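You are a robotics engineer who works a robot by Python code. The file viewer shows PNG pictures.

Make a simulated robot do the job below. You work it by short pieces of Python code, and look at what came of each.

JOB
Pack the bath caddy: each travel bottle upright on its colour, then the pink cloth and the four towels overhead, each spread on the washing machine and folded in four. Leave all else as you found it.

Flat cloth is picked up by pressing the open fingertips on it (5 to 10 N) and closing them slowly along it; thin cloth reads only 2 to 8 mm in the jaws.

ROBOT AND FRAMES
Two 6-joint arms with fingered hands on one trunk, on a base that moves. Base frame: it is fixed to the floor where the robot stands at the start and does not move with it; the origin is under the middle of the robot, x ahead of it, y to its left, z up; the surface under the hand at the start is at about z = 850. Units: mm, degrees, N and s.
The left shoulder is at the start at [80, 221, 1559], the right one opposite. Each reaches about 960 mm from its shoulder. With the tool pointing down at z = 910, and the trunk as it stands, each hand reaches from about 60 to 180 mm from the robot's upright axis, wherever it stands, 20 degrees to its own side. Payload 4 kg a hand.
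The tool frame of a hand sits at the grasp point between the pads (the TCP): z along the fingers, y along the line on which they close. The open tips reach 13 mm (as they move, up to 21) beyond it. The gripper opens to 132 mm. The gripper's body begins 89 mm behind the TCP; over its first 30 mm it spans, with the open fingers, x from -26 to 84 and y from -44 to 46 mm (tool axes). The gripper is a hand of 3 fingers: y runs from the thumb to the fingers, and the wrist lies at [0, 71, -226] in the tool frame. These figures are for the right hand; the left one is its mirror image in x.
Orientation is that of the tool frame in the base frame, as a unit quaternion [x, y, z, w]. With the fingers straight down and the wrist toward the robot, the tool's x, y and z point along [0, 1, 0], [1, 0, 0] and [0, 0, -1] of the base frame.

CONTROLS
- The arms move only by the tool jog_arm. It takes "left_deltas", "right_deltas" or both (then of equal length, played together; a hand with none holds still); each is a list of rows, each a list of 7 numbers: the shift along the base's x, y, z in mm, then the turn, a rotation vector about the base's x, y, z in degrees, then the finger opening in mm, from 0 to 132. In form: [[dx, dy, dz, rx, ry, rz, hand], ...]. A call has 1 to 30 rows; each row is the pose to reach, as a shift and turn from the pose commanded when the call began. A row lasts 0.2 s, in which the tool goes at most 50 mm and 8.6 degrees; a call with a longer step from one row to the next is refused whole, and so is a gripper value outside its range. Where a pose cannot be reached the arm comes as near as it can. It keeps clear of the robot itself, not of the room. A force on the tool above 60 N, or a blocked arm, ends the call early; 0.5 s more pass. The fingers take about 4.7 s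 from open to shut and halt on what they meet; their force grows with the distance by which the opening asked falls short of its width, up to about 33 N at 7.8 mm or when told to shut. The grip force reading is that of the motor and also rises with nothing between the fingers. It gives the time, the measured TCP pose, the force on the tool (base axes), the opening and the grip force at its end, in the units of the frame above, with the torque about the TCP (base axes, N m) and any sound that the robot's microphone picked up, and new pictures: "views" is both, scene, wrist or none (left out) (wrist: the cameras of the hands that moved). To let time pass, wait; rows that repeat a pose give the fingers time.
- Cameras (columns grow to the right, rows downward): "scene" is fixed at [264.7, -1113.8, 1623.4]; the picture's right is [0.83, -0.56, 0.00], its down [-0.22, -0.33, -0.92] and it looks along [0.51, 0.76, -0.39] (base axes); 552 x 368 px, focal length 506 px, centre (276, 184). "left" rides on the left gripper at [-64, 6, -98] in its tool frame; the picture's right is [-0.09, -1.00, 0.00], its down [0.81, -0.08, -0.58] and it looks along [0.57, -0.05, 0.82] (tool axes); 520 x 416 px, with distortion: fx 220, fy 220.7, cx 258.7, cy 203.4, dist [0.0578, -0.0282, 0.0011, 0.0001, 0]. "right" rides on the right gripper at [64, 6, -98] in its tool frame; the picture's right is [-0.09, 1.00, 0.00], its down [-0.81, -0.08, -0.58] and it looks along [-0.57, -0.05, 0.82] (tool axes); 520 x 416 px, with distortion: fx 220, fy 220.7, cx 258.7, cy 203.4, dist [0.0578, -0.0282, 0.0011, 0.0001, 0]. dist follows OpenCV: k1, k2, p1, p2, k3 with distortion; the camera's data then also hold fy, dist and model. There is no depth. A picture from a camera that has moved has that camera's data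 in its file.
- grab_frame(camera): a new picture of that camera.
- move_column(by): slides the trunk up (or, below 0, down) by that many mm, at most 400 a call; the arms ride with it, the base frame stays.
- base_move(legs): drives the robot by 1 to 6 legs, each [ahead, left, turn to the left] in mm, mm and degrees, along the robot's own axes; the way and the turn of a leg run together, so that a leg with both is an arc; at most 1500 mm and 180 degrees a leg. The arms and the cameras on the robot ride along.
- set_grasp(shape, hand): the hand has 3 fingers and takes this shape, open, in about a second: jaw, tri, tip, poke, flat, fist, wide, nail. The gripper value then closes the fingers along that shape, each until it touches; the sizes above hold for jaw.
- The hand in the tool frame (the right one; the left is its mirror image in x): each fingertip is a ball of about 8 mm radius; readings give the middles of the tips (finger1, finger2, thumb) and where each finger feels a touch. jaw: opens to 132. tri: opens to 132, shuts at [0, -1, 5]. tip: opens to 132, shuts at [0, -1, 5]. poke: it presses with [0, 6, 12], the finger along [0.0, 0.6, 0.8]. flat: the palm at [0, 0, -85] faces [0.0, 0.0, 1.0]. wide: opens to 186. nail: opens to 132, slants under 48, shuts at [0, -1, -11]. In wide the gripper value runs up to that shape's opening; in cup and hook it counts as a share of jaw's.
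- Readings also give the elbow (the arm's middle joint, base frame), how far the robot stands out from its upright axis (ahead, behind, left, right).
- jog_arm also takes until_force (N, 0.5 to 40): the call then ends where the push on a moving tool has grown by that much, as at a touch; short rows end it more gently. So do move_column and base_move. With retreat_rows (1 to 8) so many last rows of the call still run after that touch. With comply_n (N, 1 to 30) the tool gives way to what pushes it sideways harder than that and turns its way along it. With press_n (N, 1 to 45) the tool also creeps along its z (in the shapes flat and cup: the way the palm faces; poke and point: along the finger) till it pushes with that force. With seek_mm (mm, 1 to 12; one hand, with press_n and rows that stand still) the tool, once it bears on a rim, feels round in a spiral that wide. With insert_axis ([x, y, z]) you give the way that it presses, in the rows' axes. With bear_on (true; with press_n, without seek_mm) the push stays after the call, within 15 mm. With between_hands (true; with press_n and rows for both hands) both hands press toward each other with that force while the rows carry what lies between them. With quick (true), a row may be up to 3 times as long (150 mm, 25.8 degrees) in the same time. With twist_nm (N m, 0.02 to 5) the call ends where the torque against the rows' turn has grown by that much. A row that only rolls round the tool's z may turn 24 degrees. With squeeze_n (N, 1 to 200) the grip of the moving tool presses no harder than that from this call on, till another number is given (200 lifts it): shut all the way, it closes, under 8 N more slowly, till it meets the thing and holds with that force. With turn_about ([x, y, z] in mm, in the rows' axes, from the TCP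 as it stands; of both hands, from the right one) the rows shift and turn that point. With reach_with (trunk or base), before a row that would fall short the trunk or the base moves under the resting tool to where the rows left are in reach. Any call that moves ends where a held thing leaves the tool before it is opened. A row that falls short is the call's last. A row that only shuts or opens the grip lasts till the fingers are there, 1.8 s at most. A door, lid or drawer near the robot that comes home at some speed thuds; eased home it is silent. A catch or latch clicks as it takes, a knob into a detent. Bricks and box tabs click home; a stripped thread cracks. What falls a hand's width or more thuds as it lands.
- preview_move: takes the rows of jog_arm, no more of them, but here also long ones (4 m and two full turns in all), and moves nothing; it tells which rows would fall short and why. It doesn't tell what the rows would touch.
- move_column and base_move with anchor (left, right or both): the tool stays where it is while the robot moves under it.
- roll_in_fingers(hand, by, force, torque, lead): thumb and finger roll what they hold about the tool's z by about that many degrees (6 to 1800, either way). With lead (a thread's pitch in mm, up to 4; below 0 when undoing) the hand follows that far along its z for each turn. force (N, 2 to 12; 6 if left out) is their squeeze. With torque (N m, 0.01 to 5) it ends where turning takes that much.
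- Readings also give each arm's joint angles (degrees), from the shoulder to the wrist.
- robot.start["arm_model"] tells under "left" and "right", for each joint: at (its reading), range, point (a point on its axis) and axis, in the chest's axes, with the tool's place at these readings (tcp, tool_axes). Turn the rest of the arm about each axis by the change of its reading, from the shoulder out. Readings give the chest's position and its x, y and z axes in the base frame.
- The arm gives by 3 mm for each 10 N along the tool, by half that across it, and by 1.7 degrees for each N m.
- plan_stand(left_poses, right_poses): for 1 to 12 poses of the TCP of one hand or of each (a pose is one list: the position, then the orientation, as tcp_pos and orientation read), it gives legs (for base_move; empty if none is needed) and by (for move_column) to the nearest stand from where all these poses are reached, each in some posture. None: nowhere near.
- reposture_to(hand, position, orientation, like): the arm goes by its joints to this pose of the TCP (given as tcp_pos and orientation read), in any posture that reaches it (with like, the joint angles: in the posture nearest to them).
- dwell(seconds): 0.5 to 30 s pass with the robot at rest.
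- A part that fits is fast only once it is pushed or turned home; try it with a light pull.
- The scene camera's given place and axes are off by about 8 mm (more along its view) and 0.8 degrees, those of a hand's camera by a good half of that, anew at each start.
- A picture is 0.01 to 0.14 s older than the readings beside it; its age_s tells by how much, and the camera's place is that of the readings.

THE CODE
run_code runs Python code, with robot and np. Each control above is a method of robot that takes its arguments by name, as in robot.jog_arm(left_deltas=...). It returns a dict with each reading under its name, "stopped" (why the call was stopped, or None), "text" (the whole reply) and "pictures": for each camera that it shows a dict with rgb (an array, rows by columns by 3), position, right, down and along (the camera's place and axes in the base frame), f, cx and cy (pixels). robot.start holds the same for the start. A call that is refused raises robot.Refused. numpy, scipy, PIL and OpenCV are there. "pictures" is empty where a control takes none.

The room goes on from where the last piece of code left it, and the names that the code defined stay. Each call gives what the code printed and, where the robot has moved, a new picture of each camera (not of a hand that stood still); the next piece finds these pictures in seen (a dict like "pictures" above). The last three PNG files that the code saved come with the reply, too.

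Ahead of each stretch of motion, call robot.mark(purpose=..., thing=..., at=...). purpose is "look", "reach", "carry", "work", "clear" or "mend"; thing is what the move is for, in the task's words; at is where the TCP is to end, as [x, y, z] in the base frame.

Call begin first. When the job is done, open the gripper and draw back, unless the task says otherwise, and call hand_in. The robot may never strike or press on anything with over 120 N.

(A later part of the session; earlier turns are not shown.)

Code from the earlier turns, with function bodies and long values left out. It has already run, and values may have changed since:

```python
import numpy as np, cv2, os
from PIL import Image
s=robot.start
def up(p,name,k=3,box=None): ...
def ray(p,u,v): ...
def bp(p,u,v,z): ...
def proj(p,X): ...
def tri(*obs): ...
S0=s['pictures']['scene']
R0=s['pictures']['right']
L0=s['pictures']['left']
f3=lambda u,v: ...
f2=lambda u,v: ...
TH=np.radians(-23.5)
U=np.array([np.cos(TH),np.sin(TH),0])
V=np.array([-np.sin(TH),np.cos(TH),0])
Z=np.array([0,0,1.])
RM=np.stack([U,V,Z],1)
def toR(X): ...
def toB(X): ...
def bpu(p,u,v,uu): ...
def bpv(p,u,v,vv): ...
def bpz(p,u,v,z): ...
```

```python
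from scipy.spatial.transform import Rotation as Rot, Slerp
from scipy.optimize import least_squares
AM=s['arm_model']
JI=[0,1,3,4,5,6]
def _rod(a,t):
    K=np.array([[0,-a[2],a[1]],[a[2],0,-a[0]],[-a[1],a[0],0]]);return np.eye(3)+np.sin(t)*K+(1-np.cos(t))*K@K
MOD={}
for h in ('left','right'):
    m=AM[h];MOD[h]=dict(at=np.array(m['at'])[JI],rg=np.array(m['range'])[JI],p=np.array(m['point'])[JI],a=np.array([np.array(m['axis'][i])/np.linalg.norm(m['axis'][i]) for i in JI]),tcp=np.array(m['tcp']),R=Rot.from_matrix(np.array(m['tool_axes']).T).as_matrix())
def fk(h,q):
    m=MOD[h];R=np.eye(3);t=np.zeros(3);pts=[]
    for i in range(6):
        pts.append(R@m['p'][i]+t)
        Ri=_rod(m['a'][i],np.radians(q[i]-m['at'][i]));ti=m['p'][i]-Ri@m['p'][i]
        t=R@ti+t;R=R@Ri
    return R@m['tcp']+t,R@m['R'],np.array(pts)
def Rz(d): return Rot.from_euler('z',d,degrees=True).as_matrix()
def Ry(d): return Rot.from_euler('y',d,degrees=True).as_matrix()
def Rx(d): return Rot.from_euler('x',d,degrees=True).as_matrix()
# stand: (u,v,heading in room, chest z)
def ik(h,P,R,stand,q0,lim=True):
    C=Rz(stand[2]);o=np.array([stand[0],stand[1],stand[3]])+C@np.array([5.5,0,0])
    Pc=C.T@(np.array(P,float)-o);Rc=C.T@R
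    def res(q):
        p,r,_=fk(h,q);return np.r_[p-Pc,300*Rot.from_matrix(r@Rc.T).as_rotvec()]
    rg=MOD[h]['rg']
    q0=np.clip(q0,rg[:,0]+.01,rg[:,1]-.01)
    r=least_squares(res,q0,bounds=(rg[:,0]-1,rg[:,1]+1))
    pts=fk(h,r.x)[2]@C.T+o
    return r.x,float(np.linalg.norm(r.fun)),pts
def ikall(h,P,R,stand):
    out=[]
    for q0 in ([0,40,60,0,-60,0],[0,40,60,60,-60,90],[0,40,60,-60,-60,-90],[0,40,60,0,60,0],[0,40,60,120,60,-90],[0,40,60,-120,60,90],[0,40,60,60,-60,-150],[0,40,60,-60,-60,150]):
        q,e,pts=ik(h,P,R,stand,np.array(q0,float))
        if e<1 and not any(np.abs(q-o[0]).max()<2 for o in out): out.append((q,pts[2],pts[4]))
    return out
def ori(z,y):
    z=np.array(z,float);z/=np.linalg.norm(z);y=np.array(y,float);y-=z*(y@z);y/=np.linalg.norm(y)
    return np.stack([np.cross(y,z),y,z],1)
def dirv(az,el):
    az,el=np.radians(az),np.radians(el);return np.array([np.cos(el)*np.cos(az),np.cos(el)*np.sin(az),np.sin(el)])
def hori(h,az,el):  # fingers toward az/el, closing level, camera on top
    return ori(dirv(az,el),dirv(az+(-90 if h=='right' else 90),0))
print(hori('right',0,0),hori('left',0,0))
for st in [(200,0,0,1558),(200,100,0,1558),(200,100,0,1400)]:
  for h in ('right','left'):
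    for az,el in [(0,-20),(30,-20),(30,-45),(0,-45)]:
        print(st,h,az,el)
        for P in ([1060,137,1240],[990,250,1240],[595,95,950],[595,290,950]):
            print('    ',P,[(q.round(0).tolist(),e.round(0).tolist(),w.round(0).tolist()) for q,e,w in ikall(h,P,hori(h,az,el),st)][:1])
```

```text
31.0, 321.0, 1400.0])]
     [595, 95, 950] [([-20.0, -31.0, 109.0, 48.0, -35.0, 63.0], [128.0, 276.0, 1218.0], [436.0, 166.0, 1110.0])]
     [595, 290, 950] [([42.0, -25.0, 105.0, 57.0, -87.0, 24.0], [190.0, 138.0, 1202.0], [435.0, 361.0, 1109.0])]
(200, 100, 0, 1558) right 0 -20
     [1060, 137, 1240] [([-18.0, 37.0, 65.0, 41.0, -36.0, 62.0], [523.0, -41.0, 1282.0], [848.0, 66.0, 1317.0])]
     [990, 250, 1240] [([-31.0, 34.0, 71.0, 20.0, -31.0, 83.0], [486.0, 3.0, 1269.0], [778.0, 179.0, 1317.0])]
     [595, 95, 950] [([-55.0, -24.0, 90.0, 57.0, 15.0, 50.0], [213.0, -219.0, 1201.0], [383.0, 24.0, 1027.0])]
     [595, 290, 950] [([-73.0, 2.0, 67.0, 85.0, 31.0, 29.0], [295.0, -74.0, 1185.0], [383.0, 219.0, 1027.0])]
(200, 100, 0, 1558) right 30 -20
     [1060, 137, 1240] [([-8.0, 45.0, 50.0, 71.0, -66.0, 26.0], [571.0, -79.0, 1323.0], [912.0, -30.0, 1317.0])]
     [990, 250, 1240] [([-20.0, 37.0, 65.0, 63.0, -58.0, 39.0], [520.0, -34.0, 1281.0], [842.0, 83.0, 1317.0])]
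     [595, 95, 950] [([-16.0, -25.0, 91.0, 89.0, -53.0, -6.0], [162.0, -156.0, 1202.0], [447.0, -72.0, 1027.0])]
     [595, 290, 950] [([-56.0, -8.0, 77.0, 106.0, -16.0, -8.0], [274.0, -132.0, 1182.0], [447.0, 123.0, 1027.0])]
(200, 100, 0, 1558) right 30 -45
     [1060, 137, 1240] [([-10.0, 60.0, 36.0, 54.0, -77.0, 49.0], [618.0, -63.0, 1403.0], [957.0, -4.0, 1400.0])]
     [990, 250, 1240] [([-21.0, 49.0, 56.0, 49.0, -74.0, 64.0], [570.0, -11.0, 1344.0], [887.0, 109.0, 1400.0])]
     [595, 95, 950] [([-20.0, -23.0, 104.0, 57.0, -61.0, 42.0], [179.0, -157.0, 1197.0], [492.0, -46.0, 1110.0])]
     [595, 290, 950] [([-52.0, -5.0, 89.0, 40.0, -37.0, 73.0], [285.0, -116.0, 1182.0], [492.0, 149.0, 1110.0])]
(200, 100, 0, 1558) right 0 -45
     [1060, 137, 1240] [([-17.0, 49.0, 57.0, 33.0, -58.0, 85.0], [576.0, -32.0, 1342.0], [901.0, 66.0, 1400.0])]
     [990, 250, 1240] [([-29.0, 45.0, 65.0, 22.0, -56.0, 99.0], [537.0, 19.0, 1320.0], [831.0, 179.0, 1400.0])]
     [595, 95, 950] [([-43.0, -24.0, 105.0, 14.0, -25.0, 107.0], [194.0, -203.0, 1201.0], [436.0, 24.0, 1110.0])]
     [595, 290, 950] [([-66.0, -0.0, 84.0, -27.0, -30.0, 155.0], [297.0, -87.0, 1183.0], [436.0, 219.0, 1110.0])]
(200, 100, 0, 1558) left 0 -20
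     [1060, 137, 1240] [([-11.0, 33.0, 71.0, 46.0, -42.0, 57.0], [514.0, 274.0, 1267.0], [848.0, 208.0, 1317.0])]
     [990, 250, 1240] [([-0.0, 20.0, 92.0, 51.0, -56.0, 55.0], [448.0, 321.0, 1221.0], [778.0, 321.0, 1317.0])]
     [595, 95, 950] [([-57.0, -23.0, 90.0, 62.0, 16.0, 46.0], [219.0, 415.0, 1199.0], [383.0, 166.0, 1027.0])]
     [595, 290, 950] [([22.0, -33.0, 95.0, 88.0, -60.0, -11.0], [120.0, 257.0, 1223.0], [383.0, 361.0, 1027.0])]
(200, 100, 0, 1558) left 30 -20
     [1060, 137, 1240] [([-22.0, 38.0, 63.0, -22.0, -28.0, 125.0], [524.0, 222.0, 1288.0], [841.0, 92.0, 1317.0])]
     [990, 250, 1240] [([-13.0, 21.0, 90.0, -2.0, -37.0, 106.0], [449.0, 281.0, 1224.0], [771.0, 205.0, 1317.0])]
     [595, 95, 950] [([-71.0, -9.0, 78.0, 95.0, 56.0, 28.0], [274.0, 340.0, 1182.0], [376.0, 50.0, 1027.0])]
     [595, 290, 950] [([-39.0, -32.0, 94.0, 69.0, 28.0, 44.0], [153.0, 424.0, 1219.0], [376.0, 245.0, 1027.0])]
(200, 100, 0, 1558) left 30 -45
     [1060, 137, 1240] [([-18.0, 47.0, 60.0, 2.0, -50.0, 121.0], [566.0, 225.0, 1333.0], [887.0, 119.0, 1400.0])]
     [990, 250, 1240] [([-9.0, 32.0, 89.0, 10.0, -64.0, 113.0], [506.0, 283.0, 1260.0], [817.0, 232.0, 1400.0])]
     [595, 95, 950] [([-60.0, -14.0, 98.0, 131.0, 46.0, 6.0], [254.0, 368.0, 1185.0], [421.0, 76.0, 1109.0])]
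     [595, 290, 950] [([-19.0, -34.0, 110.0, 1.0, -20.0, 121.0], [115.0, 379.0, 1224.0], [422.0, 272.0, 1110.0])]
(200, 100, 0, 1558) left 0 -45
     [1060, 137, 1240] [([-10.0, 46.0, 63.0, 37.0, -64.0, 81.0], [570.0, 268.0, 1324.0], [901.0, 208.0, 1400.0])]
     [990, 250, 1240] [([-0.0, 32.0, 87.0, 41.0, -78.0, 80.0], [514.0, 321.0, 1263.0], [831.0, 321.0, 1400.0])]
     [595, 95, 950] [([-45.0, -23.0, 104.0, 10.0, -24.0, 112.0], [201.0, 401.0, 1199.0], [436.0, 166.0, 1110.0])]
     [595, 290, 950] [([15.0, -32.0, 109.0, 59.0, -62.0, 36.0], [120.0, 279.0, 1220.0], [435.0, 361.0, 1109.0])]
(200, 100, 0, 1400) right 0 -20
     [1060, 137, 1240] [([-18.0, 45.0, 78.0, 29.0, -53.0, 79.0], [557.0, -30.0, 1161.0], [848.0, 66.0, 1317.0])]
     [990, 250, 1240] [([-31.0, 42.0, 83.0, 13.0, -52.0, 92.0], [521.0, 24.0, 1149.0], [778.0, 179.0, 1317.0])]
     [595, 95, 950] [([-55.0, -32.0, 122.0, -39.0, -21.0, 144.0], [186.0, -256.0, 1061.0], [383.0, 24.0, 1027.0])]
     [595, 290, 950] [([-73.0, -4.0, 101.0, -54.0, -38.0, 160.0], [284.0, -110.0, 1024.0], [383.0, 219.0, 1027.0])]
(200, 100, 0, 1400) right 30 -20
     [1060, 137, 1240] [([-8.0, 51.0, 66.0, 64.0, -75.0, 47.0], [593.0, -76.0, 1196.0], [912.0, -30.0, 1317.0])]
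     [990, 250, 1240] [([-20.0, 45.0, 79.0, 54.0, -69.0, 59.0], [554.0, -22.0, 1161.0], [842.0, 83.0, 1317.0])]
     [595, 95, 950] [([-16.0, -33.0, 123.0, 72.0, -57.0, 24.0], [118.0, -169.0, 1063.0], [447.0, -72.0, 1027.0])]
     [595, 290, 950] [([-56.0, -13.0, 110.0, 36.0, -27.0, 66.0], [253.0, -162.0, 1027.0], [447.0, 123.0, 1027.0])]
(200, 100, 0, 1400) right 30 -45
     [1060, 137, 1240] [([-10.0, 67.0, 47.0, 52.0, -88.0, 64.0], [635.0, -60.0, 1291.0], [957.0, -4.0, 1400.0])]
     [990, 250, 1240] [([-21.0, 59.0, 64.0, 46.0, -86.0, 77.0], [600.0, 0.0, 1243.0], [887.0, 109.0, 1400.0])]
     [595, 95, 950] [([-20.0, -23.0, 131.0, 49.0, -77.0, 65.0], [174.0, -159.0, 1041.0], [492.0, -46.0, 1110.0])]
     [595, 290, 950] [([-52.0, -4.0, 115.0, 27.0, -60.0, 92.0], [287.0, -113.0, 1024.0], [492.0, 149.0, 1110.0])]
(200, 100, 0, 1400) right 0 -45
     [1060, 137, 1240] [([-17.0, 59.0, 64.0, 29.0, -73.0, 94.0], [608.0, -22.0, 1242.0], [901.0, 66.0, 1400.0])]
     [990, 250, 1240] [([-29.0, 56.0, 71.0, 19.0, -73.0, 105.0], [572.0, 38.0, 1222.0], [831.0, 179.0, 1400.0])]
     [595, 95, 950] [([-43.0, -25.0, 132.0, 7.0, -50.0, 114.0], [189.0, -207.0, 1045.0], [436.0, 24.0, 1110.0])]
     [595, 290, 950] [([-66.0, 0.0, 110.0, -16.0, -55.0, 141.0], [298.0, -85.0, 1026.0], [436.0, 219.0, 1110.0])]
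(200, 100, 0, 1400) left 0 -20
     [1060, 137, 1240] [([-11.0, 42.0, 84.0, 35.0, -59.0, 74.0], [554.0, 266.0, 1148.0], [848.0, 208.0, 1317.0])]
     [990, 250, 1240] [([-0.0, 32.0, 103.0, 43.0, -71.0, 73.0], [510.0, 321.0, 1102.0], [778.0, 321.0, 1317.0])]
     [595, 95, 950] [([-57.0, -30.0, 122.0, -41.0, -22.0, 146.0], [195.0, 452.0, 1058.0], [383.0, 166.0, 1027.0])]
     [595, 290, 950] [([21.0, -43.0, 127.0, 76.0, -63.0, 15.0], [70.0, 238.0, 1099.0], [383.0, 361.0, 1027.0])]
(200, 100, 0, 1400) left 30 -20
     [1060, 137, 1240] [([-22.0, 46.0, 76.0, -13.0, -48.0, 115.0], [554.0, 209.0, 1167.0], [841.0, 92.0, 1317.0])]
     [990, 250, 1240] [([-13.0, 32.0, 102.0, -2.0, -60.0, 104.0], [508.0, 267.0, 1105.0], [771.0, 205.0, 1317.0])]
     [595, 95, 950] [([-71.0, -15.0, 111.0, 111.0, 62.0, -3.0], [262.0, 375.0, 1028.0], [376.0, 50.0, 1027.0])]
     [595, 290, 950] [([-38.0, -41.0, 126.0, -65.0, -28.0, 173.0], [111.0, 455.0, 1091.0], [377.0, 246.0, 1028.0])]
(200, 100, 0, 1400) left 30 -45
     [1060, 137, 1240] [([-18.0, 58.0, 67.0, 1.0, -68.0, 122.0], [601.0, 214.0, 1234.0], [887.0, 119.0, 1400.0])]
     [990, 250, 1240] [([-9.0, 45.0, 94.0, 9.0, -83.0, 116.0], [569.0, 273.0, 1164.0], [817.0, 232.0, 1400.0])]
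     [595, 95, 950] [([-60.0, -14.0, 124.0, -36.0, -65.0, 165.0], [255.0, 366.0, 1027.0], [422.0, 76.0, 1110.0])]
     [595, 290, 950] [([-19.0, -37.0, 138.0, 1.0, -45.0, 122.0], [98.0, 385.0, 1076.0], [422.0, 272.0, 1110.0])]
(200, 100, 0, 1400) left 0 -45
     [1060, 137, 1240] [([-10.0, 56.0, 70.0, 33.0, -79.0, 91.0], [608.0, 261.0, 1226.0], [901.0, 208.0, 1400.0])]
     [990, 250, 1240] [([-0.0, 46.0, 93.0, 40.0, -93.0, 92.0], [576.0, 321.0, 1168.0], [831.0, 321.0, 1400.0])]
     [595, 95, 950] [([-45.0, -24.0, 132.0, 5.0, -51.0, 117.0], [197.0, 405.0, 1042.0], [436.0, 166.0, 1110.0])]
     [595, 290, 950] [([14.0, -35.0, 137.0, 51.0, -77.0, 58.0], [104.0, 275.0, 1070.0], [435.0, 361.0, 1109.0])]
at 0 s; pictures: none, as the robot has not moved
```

```python
from scipy.interpolate import CubicSpline, PchipInterpolator
ST={'r':s}
GR={'left':132.,'right':132.}
def upd(r):
    d=dict(ST['r']);d.update({k:v for k,v in r.items()});ST['r']=d;return r
def pose(h):
    r=ST['r'];return toR(r[h+'_tcp_pos']),RM.T@Rot.from_quat(r[h+'_orientation']).as_matrix()
def stand():
    r=ST['r'];x,y,hd=r['robot x, y, heading'];p=toR([x,y,0]);return (p[0],p[1],hd-np.degrees(TH),r['chest position'][2])
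def qnow(h): return np.array(ST['r'][h+'_joint angles'])[JI]
def _dense(h,wps,n=400,start=None):
    P0,R0_=start if start is not None else pose(h)
    Ps=[P0];Rs=[R0_];Gs=[GR[h]]
    for w in wps:
        Ps.append(np.array(w[0],float) if w[0] is not None else Ps[-1]);Rs.append(w[1] if len(w)>1 and w[1] is not None else Rs[-1]);Gs.append(w[2] if len(w)>2 and w[2] is not None else Gs[-1])
    return np.array(Ps),Rot.from_matrix(np.array(Rs)),np.array(Gs,float)
def plan(L=None,R=None,step=35,ang=7,ease=True,gstep=6.5,lin=False):
    H={h:_dense(h,w) for h,w in (('left',L),('right',R)) if w}
    n=len(next(iter(H.values()))[0])
    seg=np.zeros(n-1)
    for P,Rr,G in H.values():
        c=np.maximum.reduce([np.linalg.norm(np.diff(P,axis=0),axis=1)/step,np.degrees((Rr[1:]*Rr[:-1].inv()).magnitude())/ang,np.abs(np.diff(G))/gstep]);seg=np.maximum(seg,c)
    t=np.r_[0,np.cumsum(np.maximum(seg,1e-3))];tt=np.linspace(0,t[-1],600);D={}
    cost=np.zeros(599)
    for h,(P,Rr,G) in H.items():
        p=np.stack([np.interp(tt,t,P[:,i]) for i in range(3)],1) if (lin or n==2) else PchipInterpolator(t,P)(tt)
        r=Slerp(t,Rr)(tt);g=np.interp(tt,t,G);D[h]=(p,r,g)
        cost=np.maximum(cost,np.maximum.reduce([np.linalg.norm(np.diff(p,axis=0),axis=1)/step,np.degrees((r[1:]*r[:-1].inv()).magnitude())/ang,np.abs(np.diff(g))/gstep]))
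    c=np.r_[0,np.cumsum(cost+1e-9)];N=max(1,int(np.ceil(c[-1]-1e-3)))
    w=np.ones(N)
    if ease and N>=3:
        w=np.ones(N+1);w[0]=.55;w[-1]=.45
    k=np.cumsum(w)/w.sum()*c[-1];idx=np.clip(np.searchsorted(c,k-1e-7),0,599);idx[-1]=599
    return {h:[(p[i],r[int(i)].as_matrix(),g[i]) for i in idx] for h,(p,r,g) in D.items()}
def rows(h,seq,ref=None):
    P0,R0_=ref if ref is not None else pose(h)
    return [[*map(float,toB(p-P0)),*map(float,toB(np.degrees(Rot.from_matrix(r@R0_.T).as_rotvec()))),float(np.clip(g,0,132))] for p,r,g in seq]
def brief(r=None):
    r=r or ST['r']
    print('t',r.get('t'),'stopped',r.get('stopped'),'stand',np.array(stand()))
    for h in ('left','right'):
        if h+'_tcp_pos' in r:
            p,R=pose(h);print(' ',h,p,'z',np.round(R[:,2],2).tolist(),'y',np.round(R[:,1],2).tolist(),'w',r.get(h+'_grip_width'),'gf',r.get(h+'_gripper_force'),'F',toR(r[h+'_wrist_force']),'q',qnow(h).round(0))
    for l in r['text'].split('\n'):
        if not l.startswith(('left_','right_','t:','trunk travel','robot x','stands out','chest ')) or 'touch' in l: print('   |',l)
def run(pl,views=None,show=True,**kw):
    N=len(next(iter(pl.values())));ch=int(np.ceil(N/30));sz=int(np.ceil(N/ch))
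    for a in range(0,N,sz):
        args={h+'_deltas':rows(h,seq[a:a+sz]) for h,seq in pl.items()}
        if views and a+sz>=N: args['views']=views
        r=upd(robot.jog_arm(**args,**kw))
        for h,seq in pl.items(): GR[h]=seq[min(N,a+sz)-1][2]
        if r['stopped']: break
    if show: brief(r)
    return r
def sim(pl,st=None,q0=None,every=3):
    st=st or stand()
    for h,seq in pl.items():
        q=qnow(h) if q0 is None else np.array(q0[h],float);print(h,len(seq),'rows')
        for i,(p,r,g) in enumerate(seq):
            qn,e,pts=ik(h,p,r,st,q);dq=np.abs(qn-q).max();q=qn
            if i%every==0 or i==len(seq)-1 or e>2 or dq>25: print('  ',i,p.round(0),'q',q.round(0),'err',round(e,1),'dq',round(dq),'elb',pts[2].round(0),'wr',pts[4].round(0))
def prev(pl):
    N=len(next(iter(pl.values())));idx=np.unique(np.linspace(0,N-1,min(N,30)).round().astype(int))
    r=robot.preview_move(**{h+'_deltas':rows(h,[seq[i] for i in idx]) for h,seq in pl.items()});print(r['text'])
def mark(p,t,at): robot.mark(purpose=p,thing=t,at=[float(x) for x in toB(at).round(0)])
pl=plan(L=[(pose('left')[0]+[-15,5,60],None,None),(toR([430,330,1180]),hori('left',23.5,-20),60)],R=[(pose('right')[0]+[-10,0,60],None,None),(toR([480,-200,1270]),hori('right',23.5+15,-5),70)])
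sim(pl);prev(pl)
```

```text
left 19 rows
   0 [458. 443. 961.] q [   0.   41.   35.   -0. -116.   -0.] err 11.0 dq 3 elb [ 237.  346. 1301.] wr [ 532.  475. 1179.]
   1 [451. 446. 994.] q [   1.   47.   26.   -1. -116.   -1.] err 35.2 dq 8 elb [ 260.  359. 1331.] wr [ 548.  489. 1197.]
   2 [ 441.  448. 1016.] q [   3.   49.   24.    3. -116.   -0.] err 58.0 dq 3 elb [ 262.  372. 1342.] wr [ 546.  512. 1208.]
   3 [ 432.  451. 1034.] q [   6.   48.   27.    7. -116.    1.] err 80.2 dq 5 elb [ 252.  382. 1336.] wr [ 534.  538. 1214.]
   4 [ 422.  453. 1051.] q [   7.   20.   75.   14. -116.    8.] err 91.9 dq 48 elb [ 129.  320. 1221.] wr [ 425.  496. 1217.]
   5 [ 412.  455. 1068.] q [  10.   13.   88.   21. -116.   13.] err 90.9 dq 13 elb [  91.  303. 1203.] wr [ 378.  490. 1235.]
   6 [ 402.  457. 1084.] q [  12.    9.   96.   26. -116.   17.] err 85.6 dq 8 elb [  67.  293. 1195.] wr [ 343.  490. 1251.]
   7 [ 392.  459. 1098.] q [  15.    6.  103.   32. -116.   21.] err 77.3 dq 6 elb [  48.  284. 1190.] wr [ 312.  491. 1266.]
   8 [ 381.  461. 1112.] q [  18.    4.  108.   37. -116.   24.] err 66.6 dq 5 elb [  33.  276. 1187.] wr [ 283.  494. 1279.]
   9 [ 370.  463. 1125.] q [  21.    1.  113.   42. -116.   28.] err 54.4 dq 5 elb [  21.  269. 1185.] wr [ 256.  498. 1291.]
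   10 [ 359.  465. 1137.] q [  24.   -0.  116.   47. -116.   30.] err 41.0 dq 5 elb [  11.  262. 1184.] wr [ 229.  502. 1301.]
   11 [ 347.  466. 1147.] q [  28.   -2.  120.   52. -116.   32.] err 26.3 dq 5 elb [   2.  255. 1183.] wr [ 201.  506. 1308.]
   12 [ 335.  468. 1156.] q [  33.   -4.  122.   57. -116.   34.] err 11.5 dq 5 elb [  -6.  246. 1182.] wr [ 172.  510. 1313.]
   15 [ 296.  472. 1175.] q [  44.  -14.  128.   68. -107.   33.] err 0.0 dq 4 elb [ -34.  187. 1186.] wr [  92.  489. 1292.]
   18 [ 263.  474. 1180.] q [ 53. -23. 129.  76. -98.  28.] err 0.0 dq 2 elb [ -40.  125. 1200.] wr [  40.  454. 1257.]
right 19 rows
   0 [636.  37. 961.] q [  -0.   41.   34.    0. -116.    0.] err 8.9 dq 3 elb [ 414.  -60. 1303.] wr [ 709.   68. 1180.]
   1 [631.  37. 993.] q [  -0.   47.   26.    0. -116.    0.] err 31.6 dq 8 elb [ 437.  -49. 1333.] wr [ 726.   79. 1198.]
   2 [ 624.   37. 1020.] q [   1.   50.   23.    4. -116.    1.] err 55.5 dq 4 elb [ 451.  -51. 1350.] wr [ 743.   70. 1214.]
   3 [ 618.   36. 1044.] q [   3.   52.   22.    9. -116.    1.] err 79.2 dq 5 elb [ 459.  -59. 1358.] wr [ 758.   52. 1227.]
   4 [ 613.   36. 1067.] q [   5.   53.   22.   14. -116.    0.] err 102.3 dq 5 elb [ 467.  -69. 1365.] wr [ 772.   31. 1239.]
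   5 [ 606.   35. 1090.] q [   5.   15.   88.   25. -116.   14.] err 98.4 dq 67 elb [ 287. -129. 1206.] wr [ 612.  -25. 1249.]
   6 [ 600.   34. 1112.] q [   7.   11.   97.   32. -116.   18.] err 93.4 dq 9 elb [ 265. -140. 1198.] wr [ 588.  -46. 1269.]
   7 [ 594.   33. 1134.] q [   9.    8.  104.   38. -116.   23.] err 84.8 dq 7 elb [ 249. -147. 1193.] wr [ 570.  -66. 1287.]
   8 [ 587.   32. 1155.] q [  11.    6.  110.   44. -116.   27.] err 72.7 dq 6 elb [ 237. -153. 1190.] wr [ 554.  -85. 1305.]
   9 [ 581.   30. 1174.] q [  13.    5.  114.   50. -116.   30.] err 58.4 dq 6 elb [ 228. -158. 1188.] wr [ 541. -104. 1321.]
   10 [ 574.   28. 1192.] q [  16.    3.  118.   56. -116.   34.] err 42.1 dq 6 elb [ 221. -162. 1187.] wr [ 529. -123. 1335.]
   11 [ 567.   26. 1209.] q [  19.    2.  122.   62. -116.   36.] err 23.4 dq 6 elb [ 215. -166. 1186.] wr [ 518. -143. 1347.]
   12 [ 560.   24. 1224.] q [  22.    1.  125.   67. -116.   38.] err 3.8 dq 5 elb [ 208. -169. 1185.] wr [ 507. -162. 1356.]
   15 [ 539.   16. 1257.] q [  27.  -11.  132.   76. -100.   35.] err 0.0 dq 6 elb [ 130. -168. 1183.] wr [ 441. -187. 1330.]
   18 [ 520.    8. 1270.] q [ 28. -22. 134.  84. -85.  26.] err 0.0 dq 3 elb [  58. -162. 1196.] wr [ 388. -187. 1290.]
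left hand would fall short: row 1, 2, 3, 4, 5, 6, 7, 8, 9, 10, 11, 12, 13, 14, 15, 16, 17, 18, 19 (row 1: joint 5 at its end (1 is at the shoulder); short by 19.0 mm and 0.0 degrees; another posture of the arm reaches the last pose; with reach_with the robot looks for a place from which the rows are in reach)
right hand would fall short: row 1, 2, 3, 4, 5, 6, 7, 8, 9, 10, 11, 12, 13, 14, 15, 16, 17, 18, 19 (row 1: joint 5 at its end (1 is at the shoulder); short by 18.0 mm and 0.0 degrees; another posture of the arm reaches the last pose; with reach_with the robot looks for a place from which the rows are in reach)
left fingertips at the last pose, as now bent (base frame): [[437.0, 404.0, 1191.0], [429.0, 404.0, 1168.0], [432.0, 255.0, 1180.0]]
right fingertips at the last pose, as now bent (base frame): [[503.0, -270.0, 1283.0], [501.0, -271.0, 1259.0], [463.0, -126.0, 1271.0]]
at 0 s; pictures: scene
```

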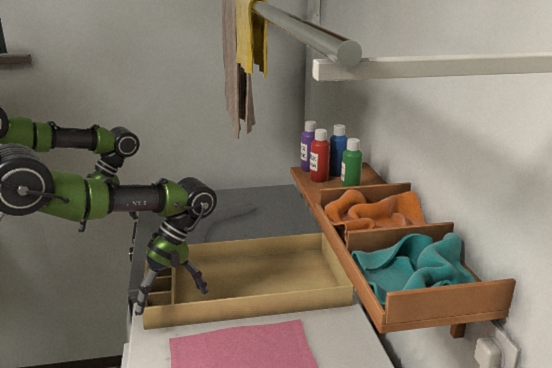

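```python
def fkR(h,q,st):
    C=Rz(st[2]);o=np.array([st[0],st[1],st[3]])+C@np.array([5.5,0,0]);p,r,pts=fk(h,q);return C@p+o,C@r,pts@C.T+o
def jpath(h,P,R,g=None,n=8,start=None,q0=None,qg=None,st=None,g0=None):
    st=st or stand();P0,R0_=start if start is not None else pose(h)
    qa,ea,_=ik(h,P0,R0_,st,qnow(h) if q0 is None else np.array(q0,float))
    if qg is None:
        sols=ikall(h,P,R,st)
        if not sols: raise Exception('no ik %s %s'%(h,P))
        qb=min(sols,key=lambda o:np.abs(o[0]-qa).sum())[0]
    else: qb,eb,_=ik(h,P,R,st,np.array(qg,float))
    g0=GR[h] if g0 is None else g0;g=g0 if g is None else g
    out=[]
    for t in np.linspace(0,1,n+1)[1:]:
        p,r,_=fkR(h,qa+(qb-qa)*t,st);out.append((p,r,g0+(g-g0)*t))
    out[-1]=(np.array(P,float),R,g);return out
pl=plan(L=jpath('left',toR([470,320,1180]),hori('left',23.5,-20),60),R=jpath('right',toR([520,-170,1270]),hori('right',23.5+15,-5),70))
sim(pl,every=2);prev(pl)
```

```text
left 19 rows
   0 [461. 446. 937.] q [   2.   38.   37.    2. -114.    1.] err 0.0 dq 2 elb [ 223.  345. 1287.] wr [ 515.  480. 1165.]
   2 [455. 461. 927.] q [   7.   31.   48.   11. -111.    5.] err 0.0 dq 6 elb [ 182.  348. 1257.] wr [ 467.  512. 1158.]
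   4 [445. 475. 926.] q [  12.   24.   59.   19. -108.    8.] err 0.0 dq 5 elb [ 141.  343. 1233.] wr [ 416.  535. 1153.]
   6 [432. 487. 939.] q [  17.   17.   69.   28. -105.   12.] err 0.0 dq 5 elb [  99.  330. 1212.] wr [ 359.  548. 1155.]
   8 [414. 496. 963.] q [  22.   10.   80.   37. -102.   15.] err 0.0 dq 6 elb [  59.  309. 1197.] wr [ 300.  552. 1162.]
   10 [393. 501. 998.] q [  27.    3.   91.   46. -100.   19.] err 0.0 dq 6 elb [  23.  280. 1186.] wr [ 242.  545. 1175.]
   12 [ 367.  501. 1045.] q [ 32.  -4. 103.  54. -97.  23.] err 0.0 dq 5 elb [  -8.  244. 1182.] wr [ 186.  528. 1195.]
   14 [ 342.  497. 1094.] q [ 37. -11. 112.  62. -94.  26.] err 0.0 dq 5 elb [ -29.  208. 1183.] wr [ 140.  506. 1217.]
   16 [ 319.  489. 1144.] q [ 41. -16. 121.  69. -92.  29.] err 0.0 dq 4 elb [ -42.  174. 1188.] wr [ 103.  481. 1240.]
   18 [ 303.  481. 1180.] q [ 44. -20. 127.  74. -90.  31.] err 0.0 dq 2 elb [ -49.  149. 1194.] wr [  81.  461. 1257.]
right 19 rows
   0 [641.  42. 938.] q [   0.   39.   35.    3. -112.    1.] err 0.0 dq 4 elb [ 406.  -67. 1293.] wr [ 701.   58. 1166.]
   2 [648.  60. 932.] q [   2.   32.   47.   12. -108.    4.] err 0.0 dq 6 elb [ 378.  -87. 1263.] wr [ 686.   30. 1163.]
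   4 [653.  74. 939.] q [   4.   26.   58.   21. -104.    7.] err 0.0 dq 5 elb [ 347. -106. 1238.] wr [ 665.    2. 1164.]
   6 [654.  84. 961.] q [  7.  19.  70.  30. -99.  11.] err 0.0 dq 6 elb [ 312. -124. 1217.] wr [ 638.  -26. 1170.]
   8 [650.  89. 998.] q [  9.  12.  81.  39. -95.  14.] err 0.0 dq 6 elb [ 272. -141. 1200.] wr [ 605.  -53. 1182.]
   10 [ 638.   88. 1047.] q [ 11.   5.  93.  49. -90.  17.] err 0.0 dq 6 elb [ 230. -154. 1189.] wr [ 566.  -79. 1199.]
   12 [ 618.   81. 1109.] q [ 13.  -2. 105.  58. -86.  21.] err 0.0 dq 6 elb [ 186. -165. 1183.] wr [ 522. -103. 1222.]
   14 [ 594.   71. 1170.] q [ 15.  -8. 115.  67. -82.  24.] err 0.0 dq 5 elb [ 146. -172. 1182.] wr [ 480. -121. 1246.]
   16 [ 566.   60. 1228.] q [ 16. -14. 124.  74. -79.  27.] err 0.0 dq 4 elb [ 111. -176. 1185.] wr [ 441. -136. 1272.]
   18 [ 545.   51. 1270.] q [ 17. -18. 131.  79. -76.  28.] err 0.0 dq 2 elb [  85. -177. 1190.] wr [ 413. -144. 1290.]
every row is in reach
left fingertips at the last pose, as now bent (base frame): [[477.0, 394.0, 1191.0], [469.0, 394.0, 1168.0], [472.0, 245.0, 1180.0]]
right fingertips at the last pose, as now bent (base frame): [[543.0, -240.0, 1283.0], [541.0, -241.0, 1259.0], [503.0, -96.0, 1271.0]]
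at 0 s; pictures: scene
```

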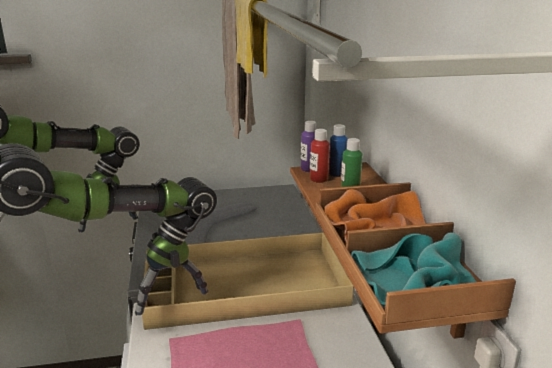

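```python
def bulge(w,b):
    n=len(w);return [(p+np.array(b)*np.sin(np.pi*(i+1)/n),r,g) for i,(p,r,g) in enumerate(w)]
pl=plan(L=bulge(jpath('left',toR([470,320,1180]),hori('left',23.5,-20),60),[0,0,45]),R=bulge(jpath('right',toR([520,-170,1270]),hori('right',23.5+15,-5),70),[0,0,50]))
print([ (p[2].round()) for p,_,_ in pl['right']])
r=robot.preview_move(left_deltas=rows('left',pl['left']),right_deltas=rows('right',pl['right']));print(r['text'])
if 'every row is in reach' in r['text']:
    mark('reach','travel bottles',pl['right'][-1][0])
    r=run(pl,views='both');P1=r['pictures']
    up(P1['right'],'r.png',2);up(P1['left'],'l.png',2)
```

```text
[np.float64(944.0), np.float64(947.0), np.float64(953.0), np.float64(963.0), np.float64(976.0), np.float64(991.0), np.float64(1008.0), np.float64(1027.0), np.float64(1048.0), np.float64(1070.0), np.float64(1095.0), np.float64(1120.0), np.float64(1147.0), np.float64(1176.0), np.float64(1204.0), np.float64(1231.0), np.float64(1259.0), np.float64(1270.0)]
left hand would fall short: row 2 (row 2: joint 5 at its end (1 is at the shoulder); short by 8.0 mm and 7.0 degrees; another posture of the arm reaches the last pose; with reach_with the robot looks for a place from which the rows are in reach)
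left fingertips at the last pose, as now bent (base frame): [[477.0, 394.0, 1191.0], [469.0, 394.0, 1168.0], [472.0, 245.0, 1180.0]]
right fingertips at the last pose, as now bent (base frame): [[543.0, -240.0, 1283.0], [541.0, -241.0, 1259.0], [503.0, -96.0, 1271.0]]
at 0 s; pictures: scene
```

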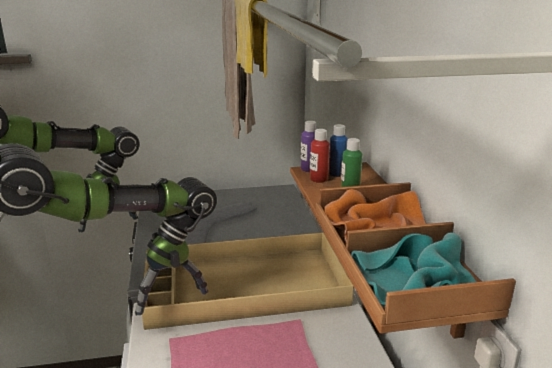

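```python
pl=plan(L=bulge(jpath('left',toR([470,320,1180]),hori('left',23.5,-20),60),[0,0,20]),R=bulge(jpath('right',toR([520,-170,1270]),hori('right',23.5+15,-5),70),[0,0,50]))
r=robot.preview_move(left_deltas=rows('left',pl['left']),right_deltas=rows('right',pl['right']));print(r['text'])
if 'every row is in reach' in r['text']:
    mark('reach','travel bottles',pl['right'][-1][0])
    r=run(pl,views='both');P1=r['pictures']
    up(P1['right'],'r.png',2);up(P1['left'],'l.png',2)
```

```text
every row is in reach
left fingertips at the last pose, as now bent (base frame): [[477.0, 394.0, 1191.0], [469.0, 394.0, 1168.0], [472.0, 245.0, 1180.0]]
right fingertips at the last pose, as now bent (base frame): [[543.0, -240.0, 1283.0], [541.0, -241.0, 1259.0], [503.0, -96.0, 1271.0]]
t 5.0 stopped None stand [  -0.3    1.1   23.3 1558.5]
  left [ 301.7  480.5 1181.4] z [0.86, 0.37, -0.34] y [-0.4, 0.92, -0.0] w 60.4 gf 0.1 F [-0.4 -0.7 -4.1] q [ 44. -20. 127.  74. -91.  31.]
  right [ 542.9   51.  1271.3] z [0.78, 0.62, -0.09] y [0.62, -0.78, 0.0] w 69.5 gf 0.2 F [-0.7  2.9  0.4] q [ 18. -18. 132.  79. -76.  29.]
   | left joints allow a turn about the tool's z of: [220.0, -40.0]
   | right joints allow a turn about the tool's z of: [90.0, -240.0]
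at 5 s; pictures: scene, right, left, r.png, l.png
```

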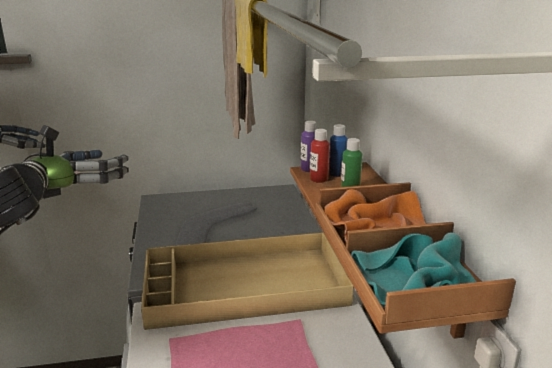

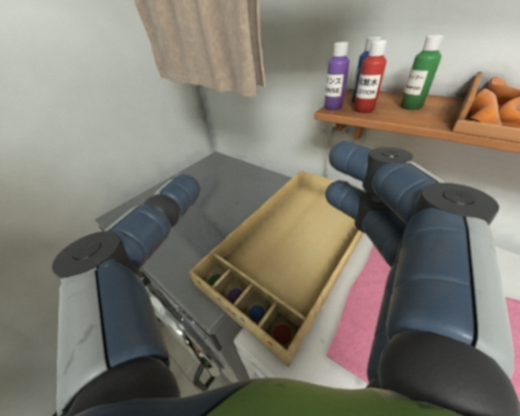

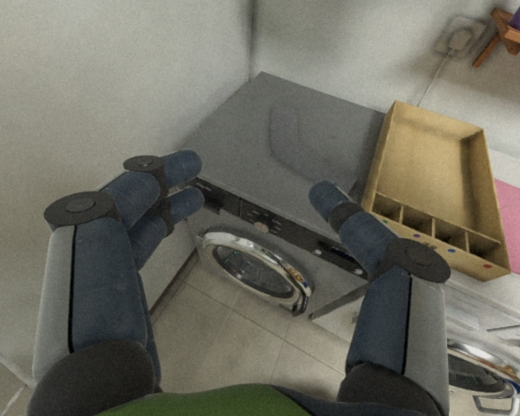

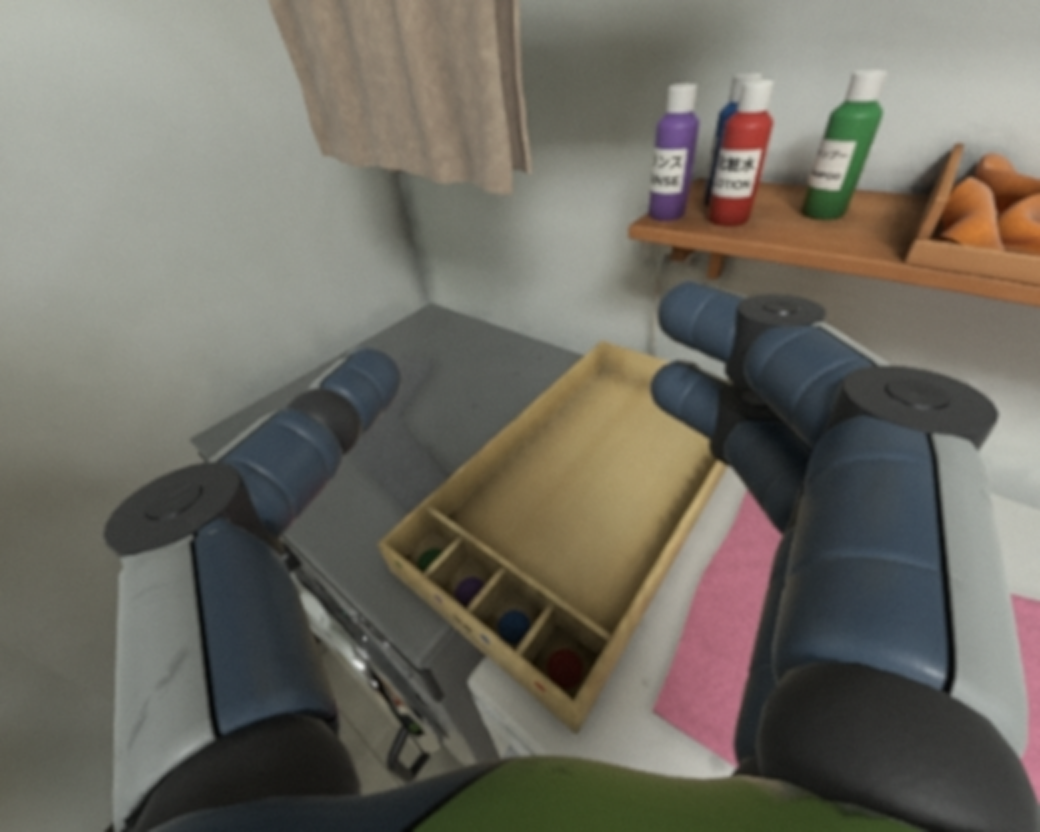

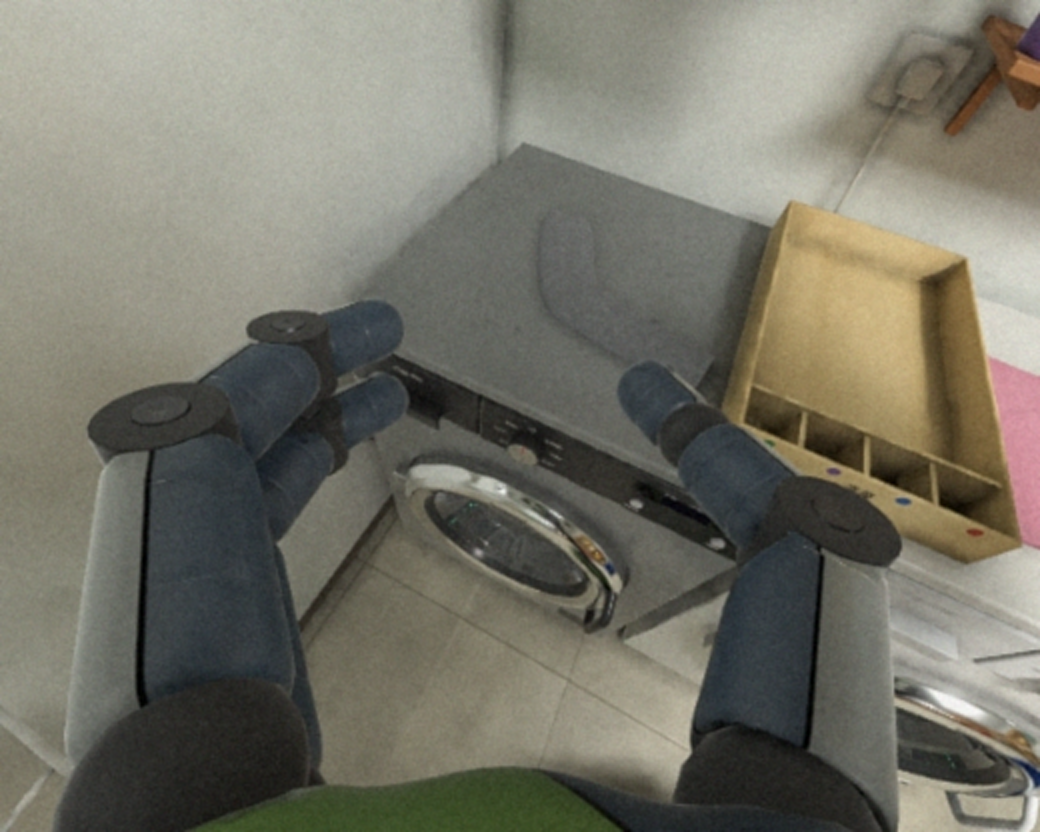

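```python
from PIL import ImageDraw
def zoom(p,box,k,name,grid=10,pts=None,gain=1.0):
    im=(p['rgb'] if isinstance(p,dict) else p)[box[1]:box[3],box[0]:box[2]]
    im=np.clip(cv2.resize(im,None,fx=k,fy=k,interpolation=cv2.INTER_CUBIC).astype(float)*gain,0,255).astype(np.uint8)
    I=Image.fromarray(im);d=ImageDraw.Draw(I)
    if grid:
        for x in range((box[0]//grid+1)*grid,box[2],grid):
            X=(x-box[0]+.5)*k;d.line([(X,0),(X,8)],fill=(255,255,0));d.text((X-8,10),str(x),fill=(255,255,0))
            for y in range((box[1]//grid+1)*grid,box[3],grid):
                Y=(y-box[1]+.5)*k;d.point([(X,Y),(X+1,Y),(X,Y+1),(X-1,Y),(X,Y-1)],fill=(0,255,255))
        for y in range((box[1]//grid+1)*grid,box[3],grid):
            Y=(y-box[1]+.5)*k;d.line([(0,Y),(8,Y)],fill=(255,255,0));d.text((10,Y-5),str(y),fill=(255,255,0))
    if pts is not None:
        for x,y in pts:
            X=(x-box[0]+.5)*k;Y=(y-box[1]+.5)*k;d.ellipse([X-4,Y-4,X+4,Y+4],outline=(255,0,0))
    I.save(name)
zoom(P1['right'],(300,20,500,150),7,'a.png')
zoom(P1['right'],(180,160,380,380),5,'b.png',gain=1.2)
zoom(P1['scene'],(120,220,370,340),6,'c.png',gain=1.2)
```

```text
at 5 s; pictures: a.png, b.png, c.png
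```

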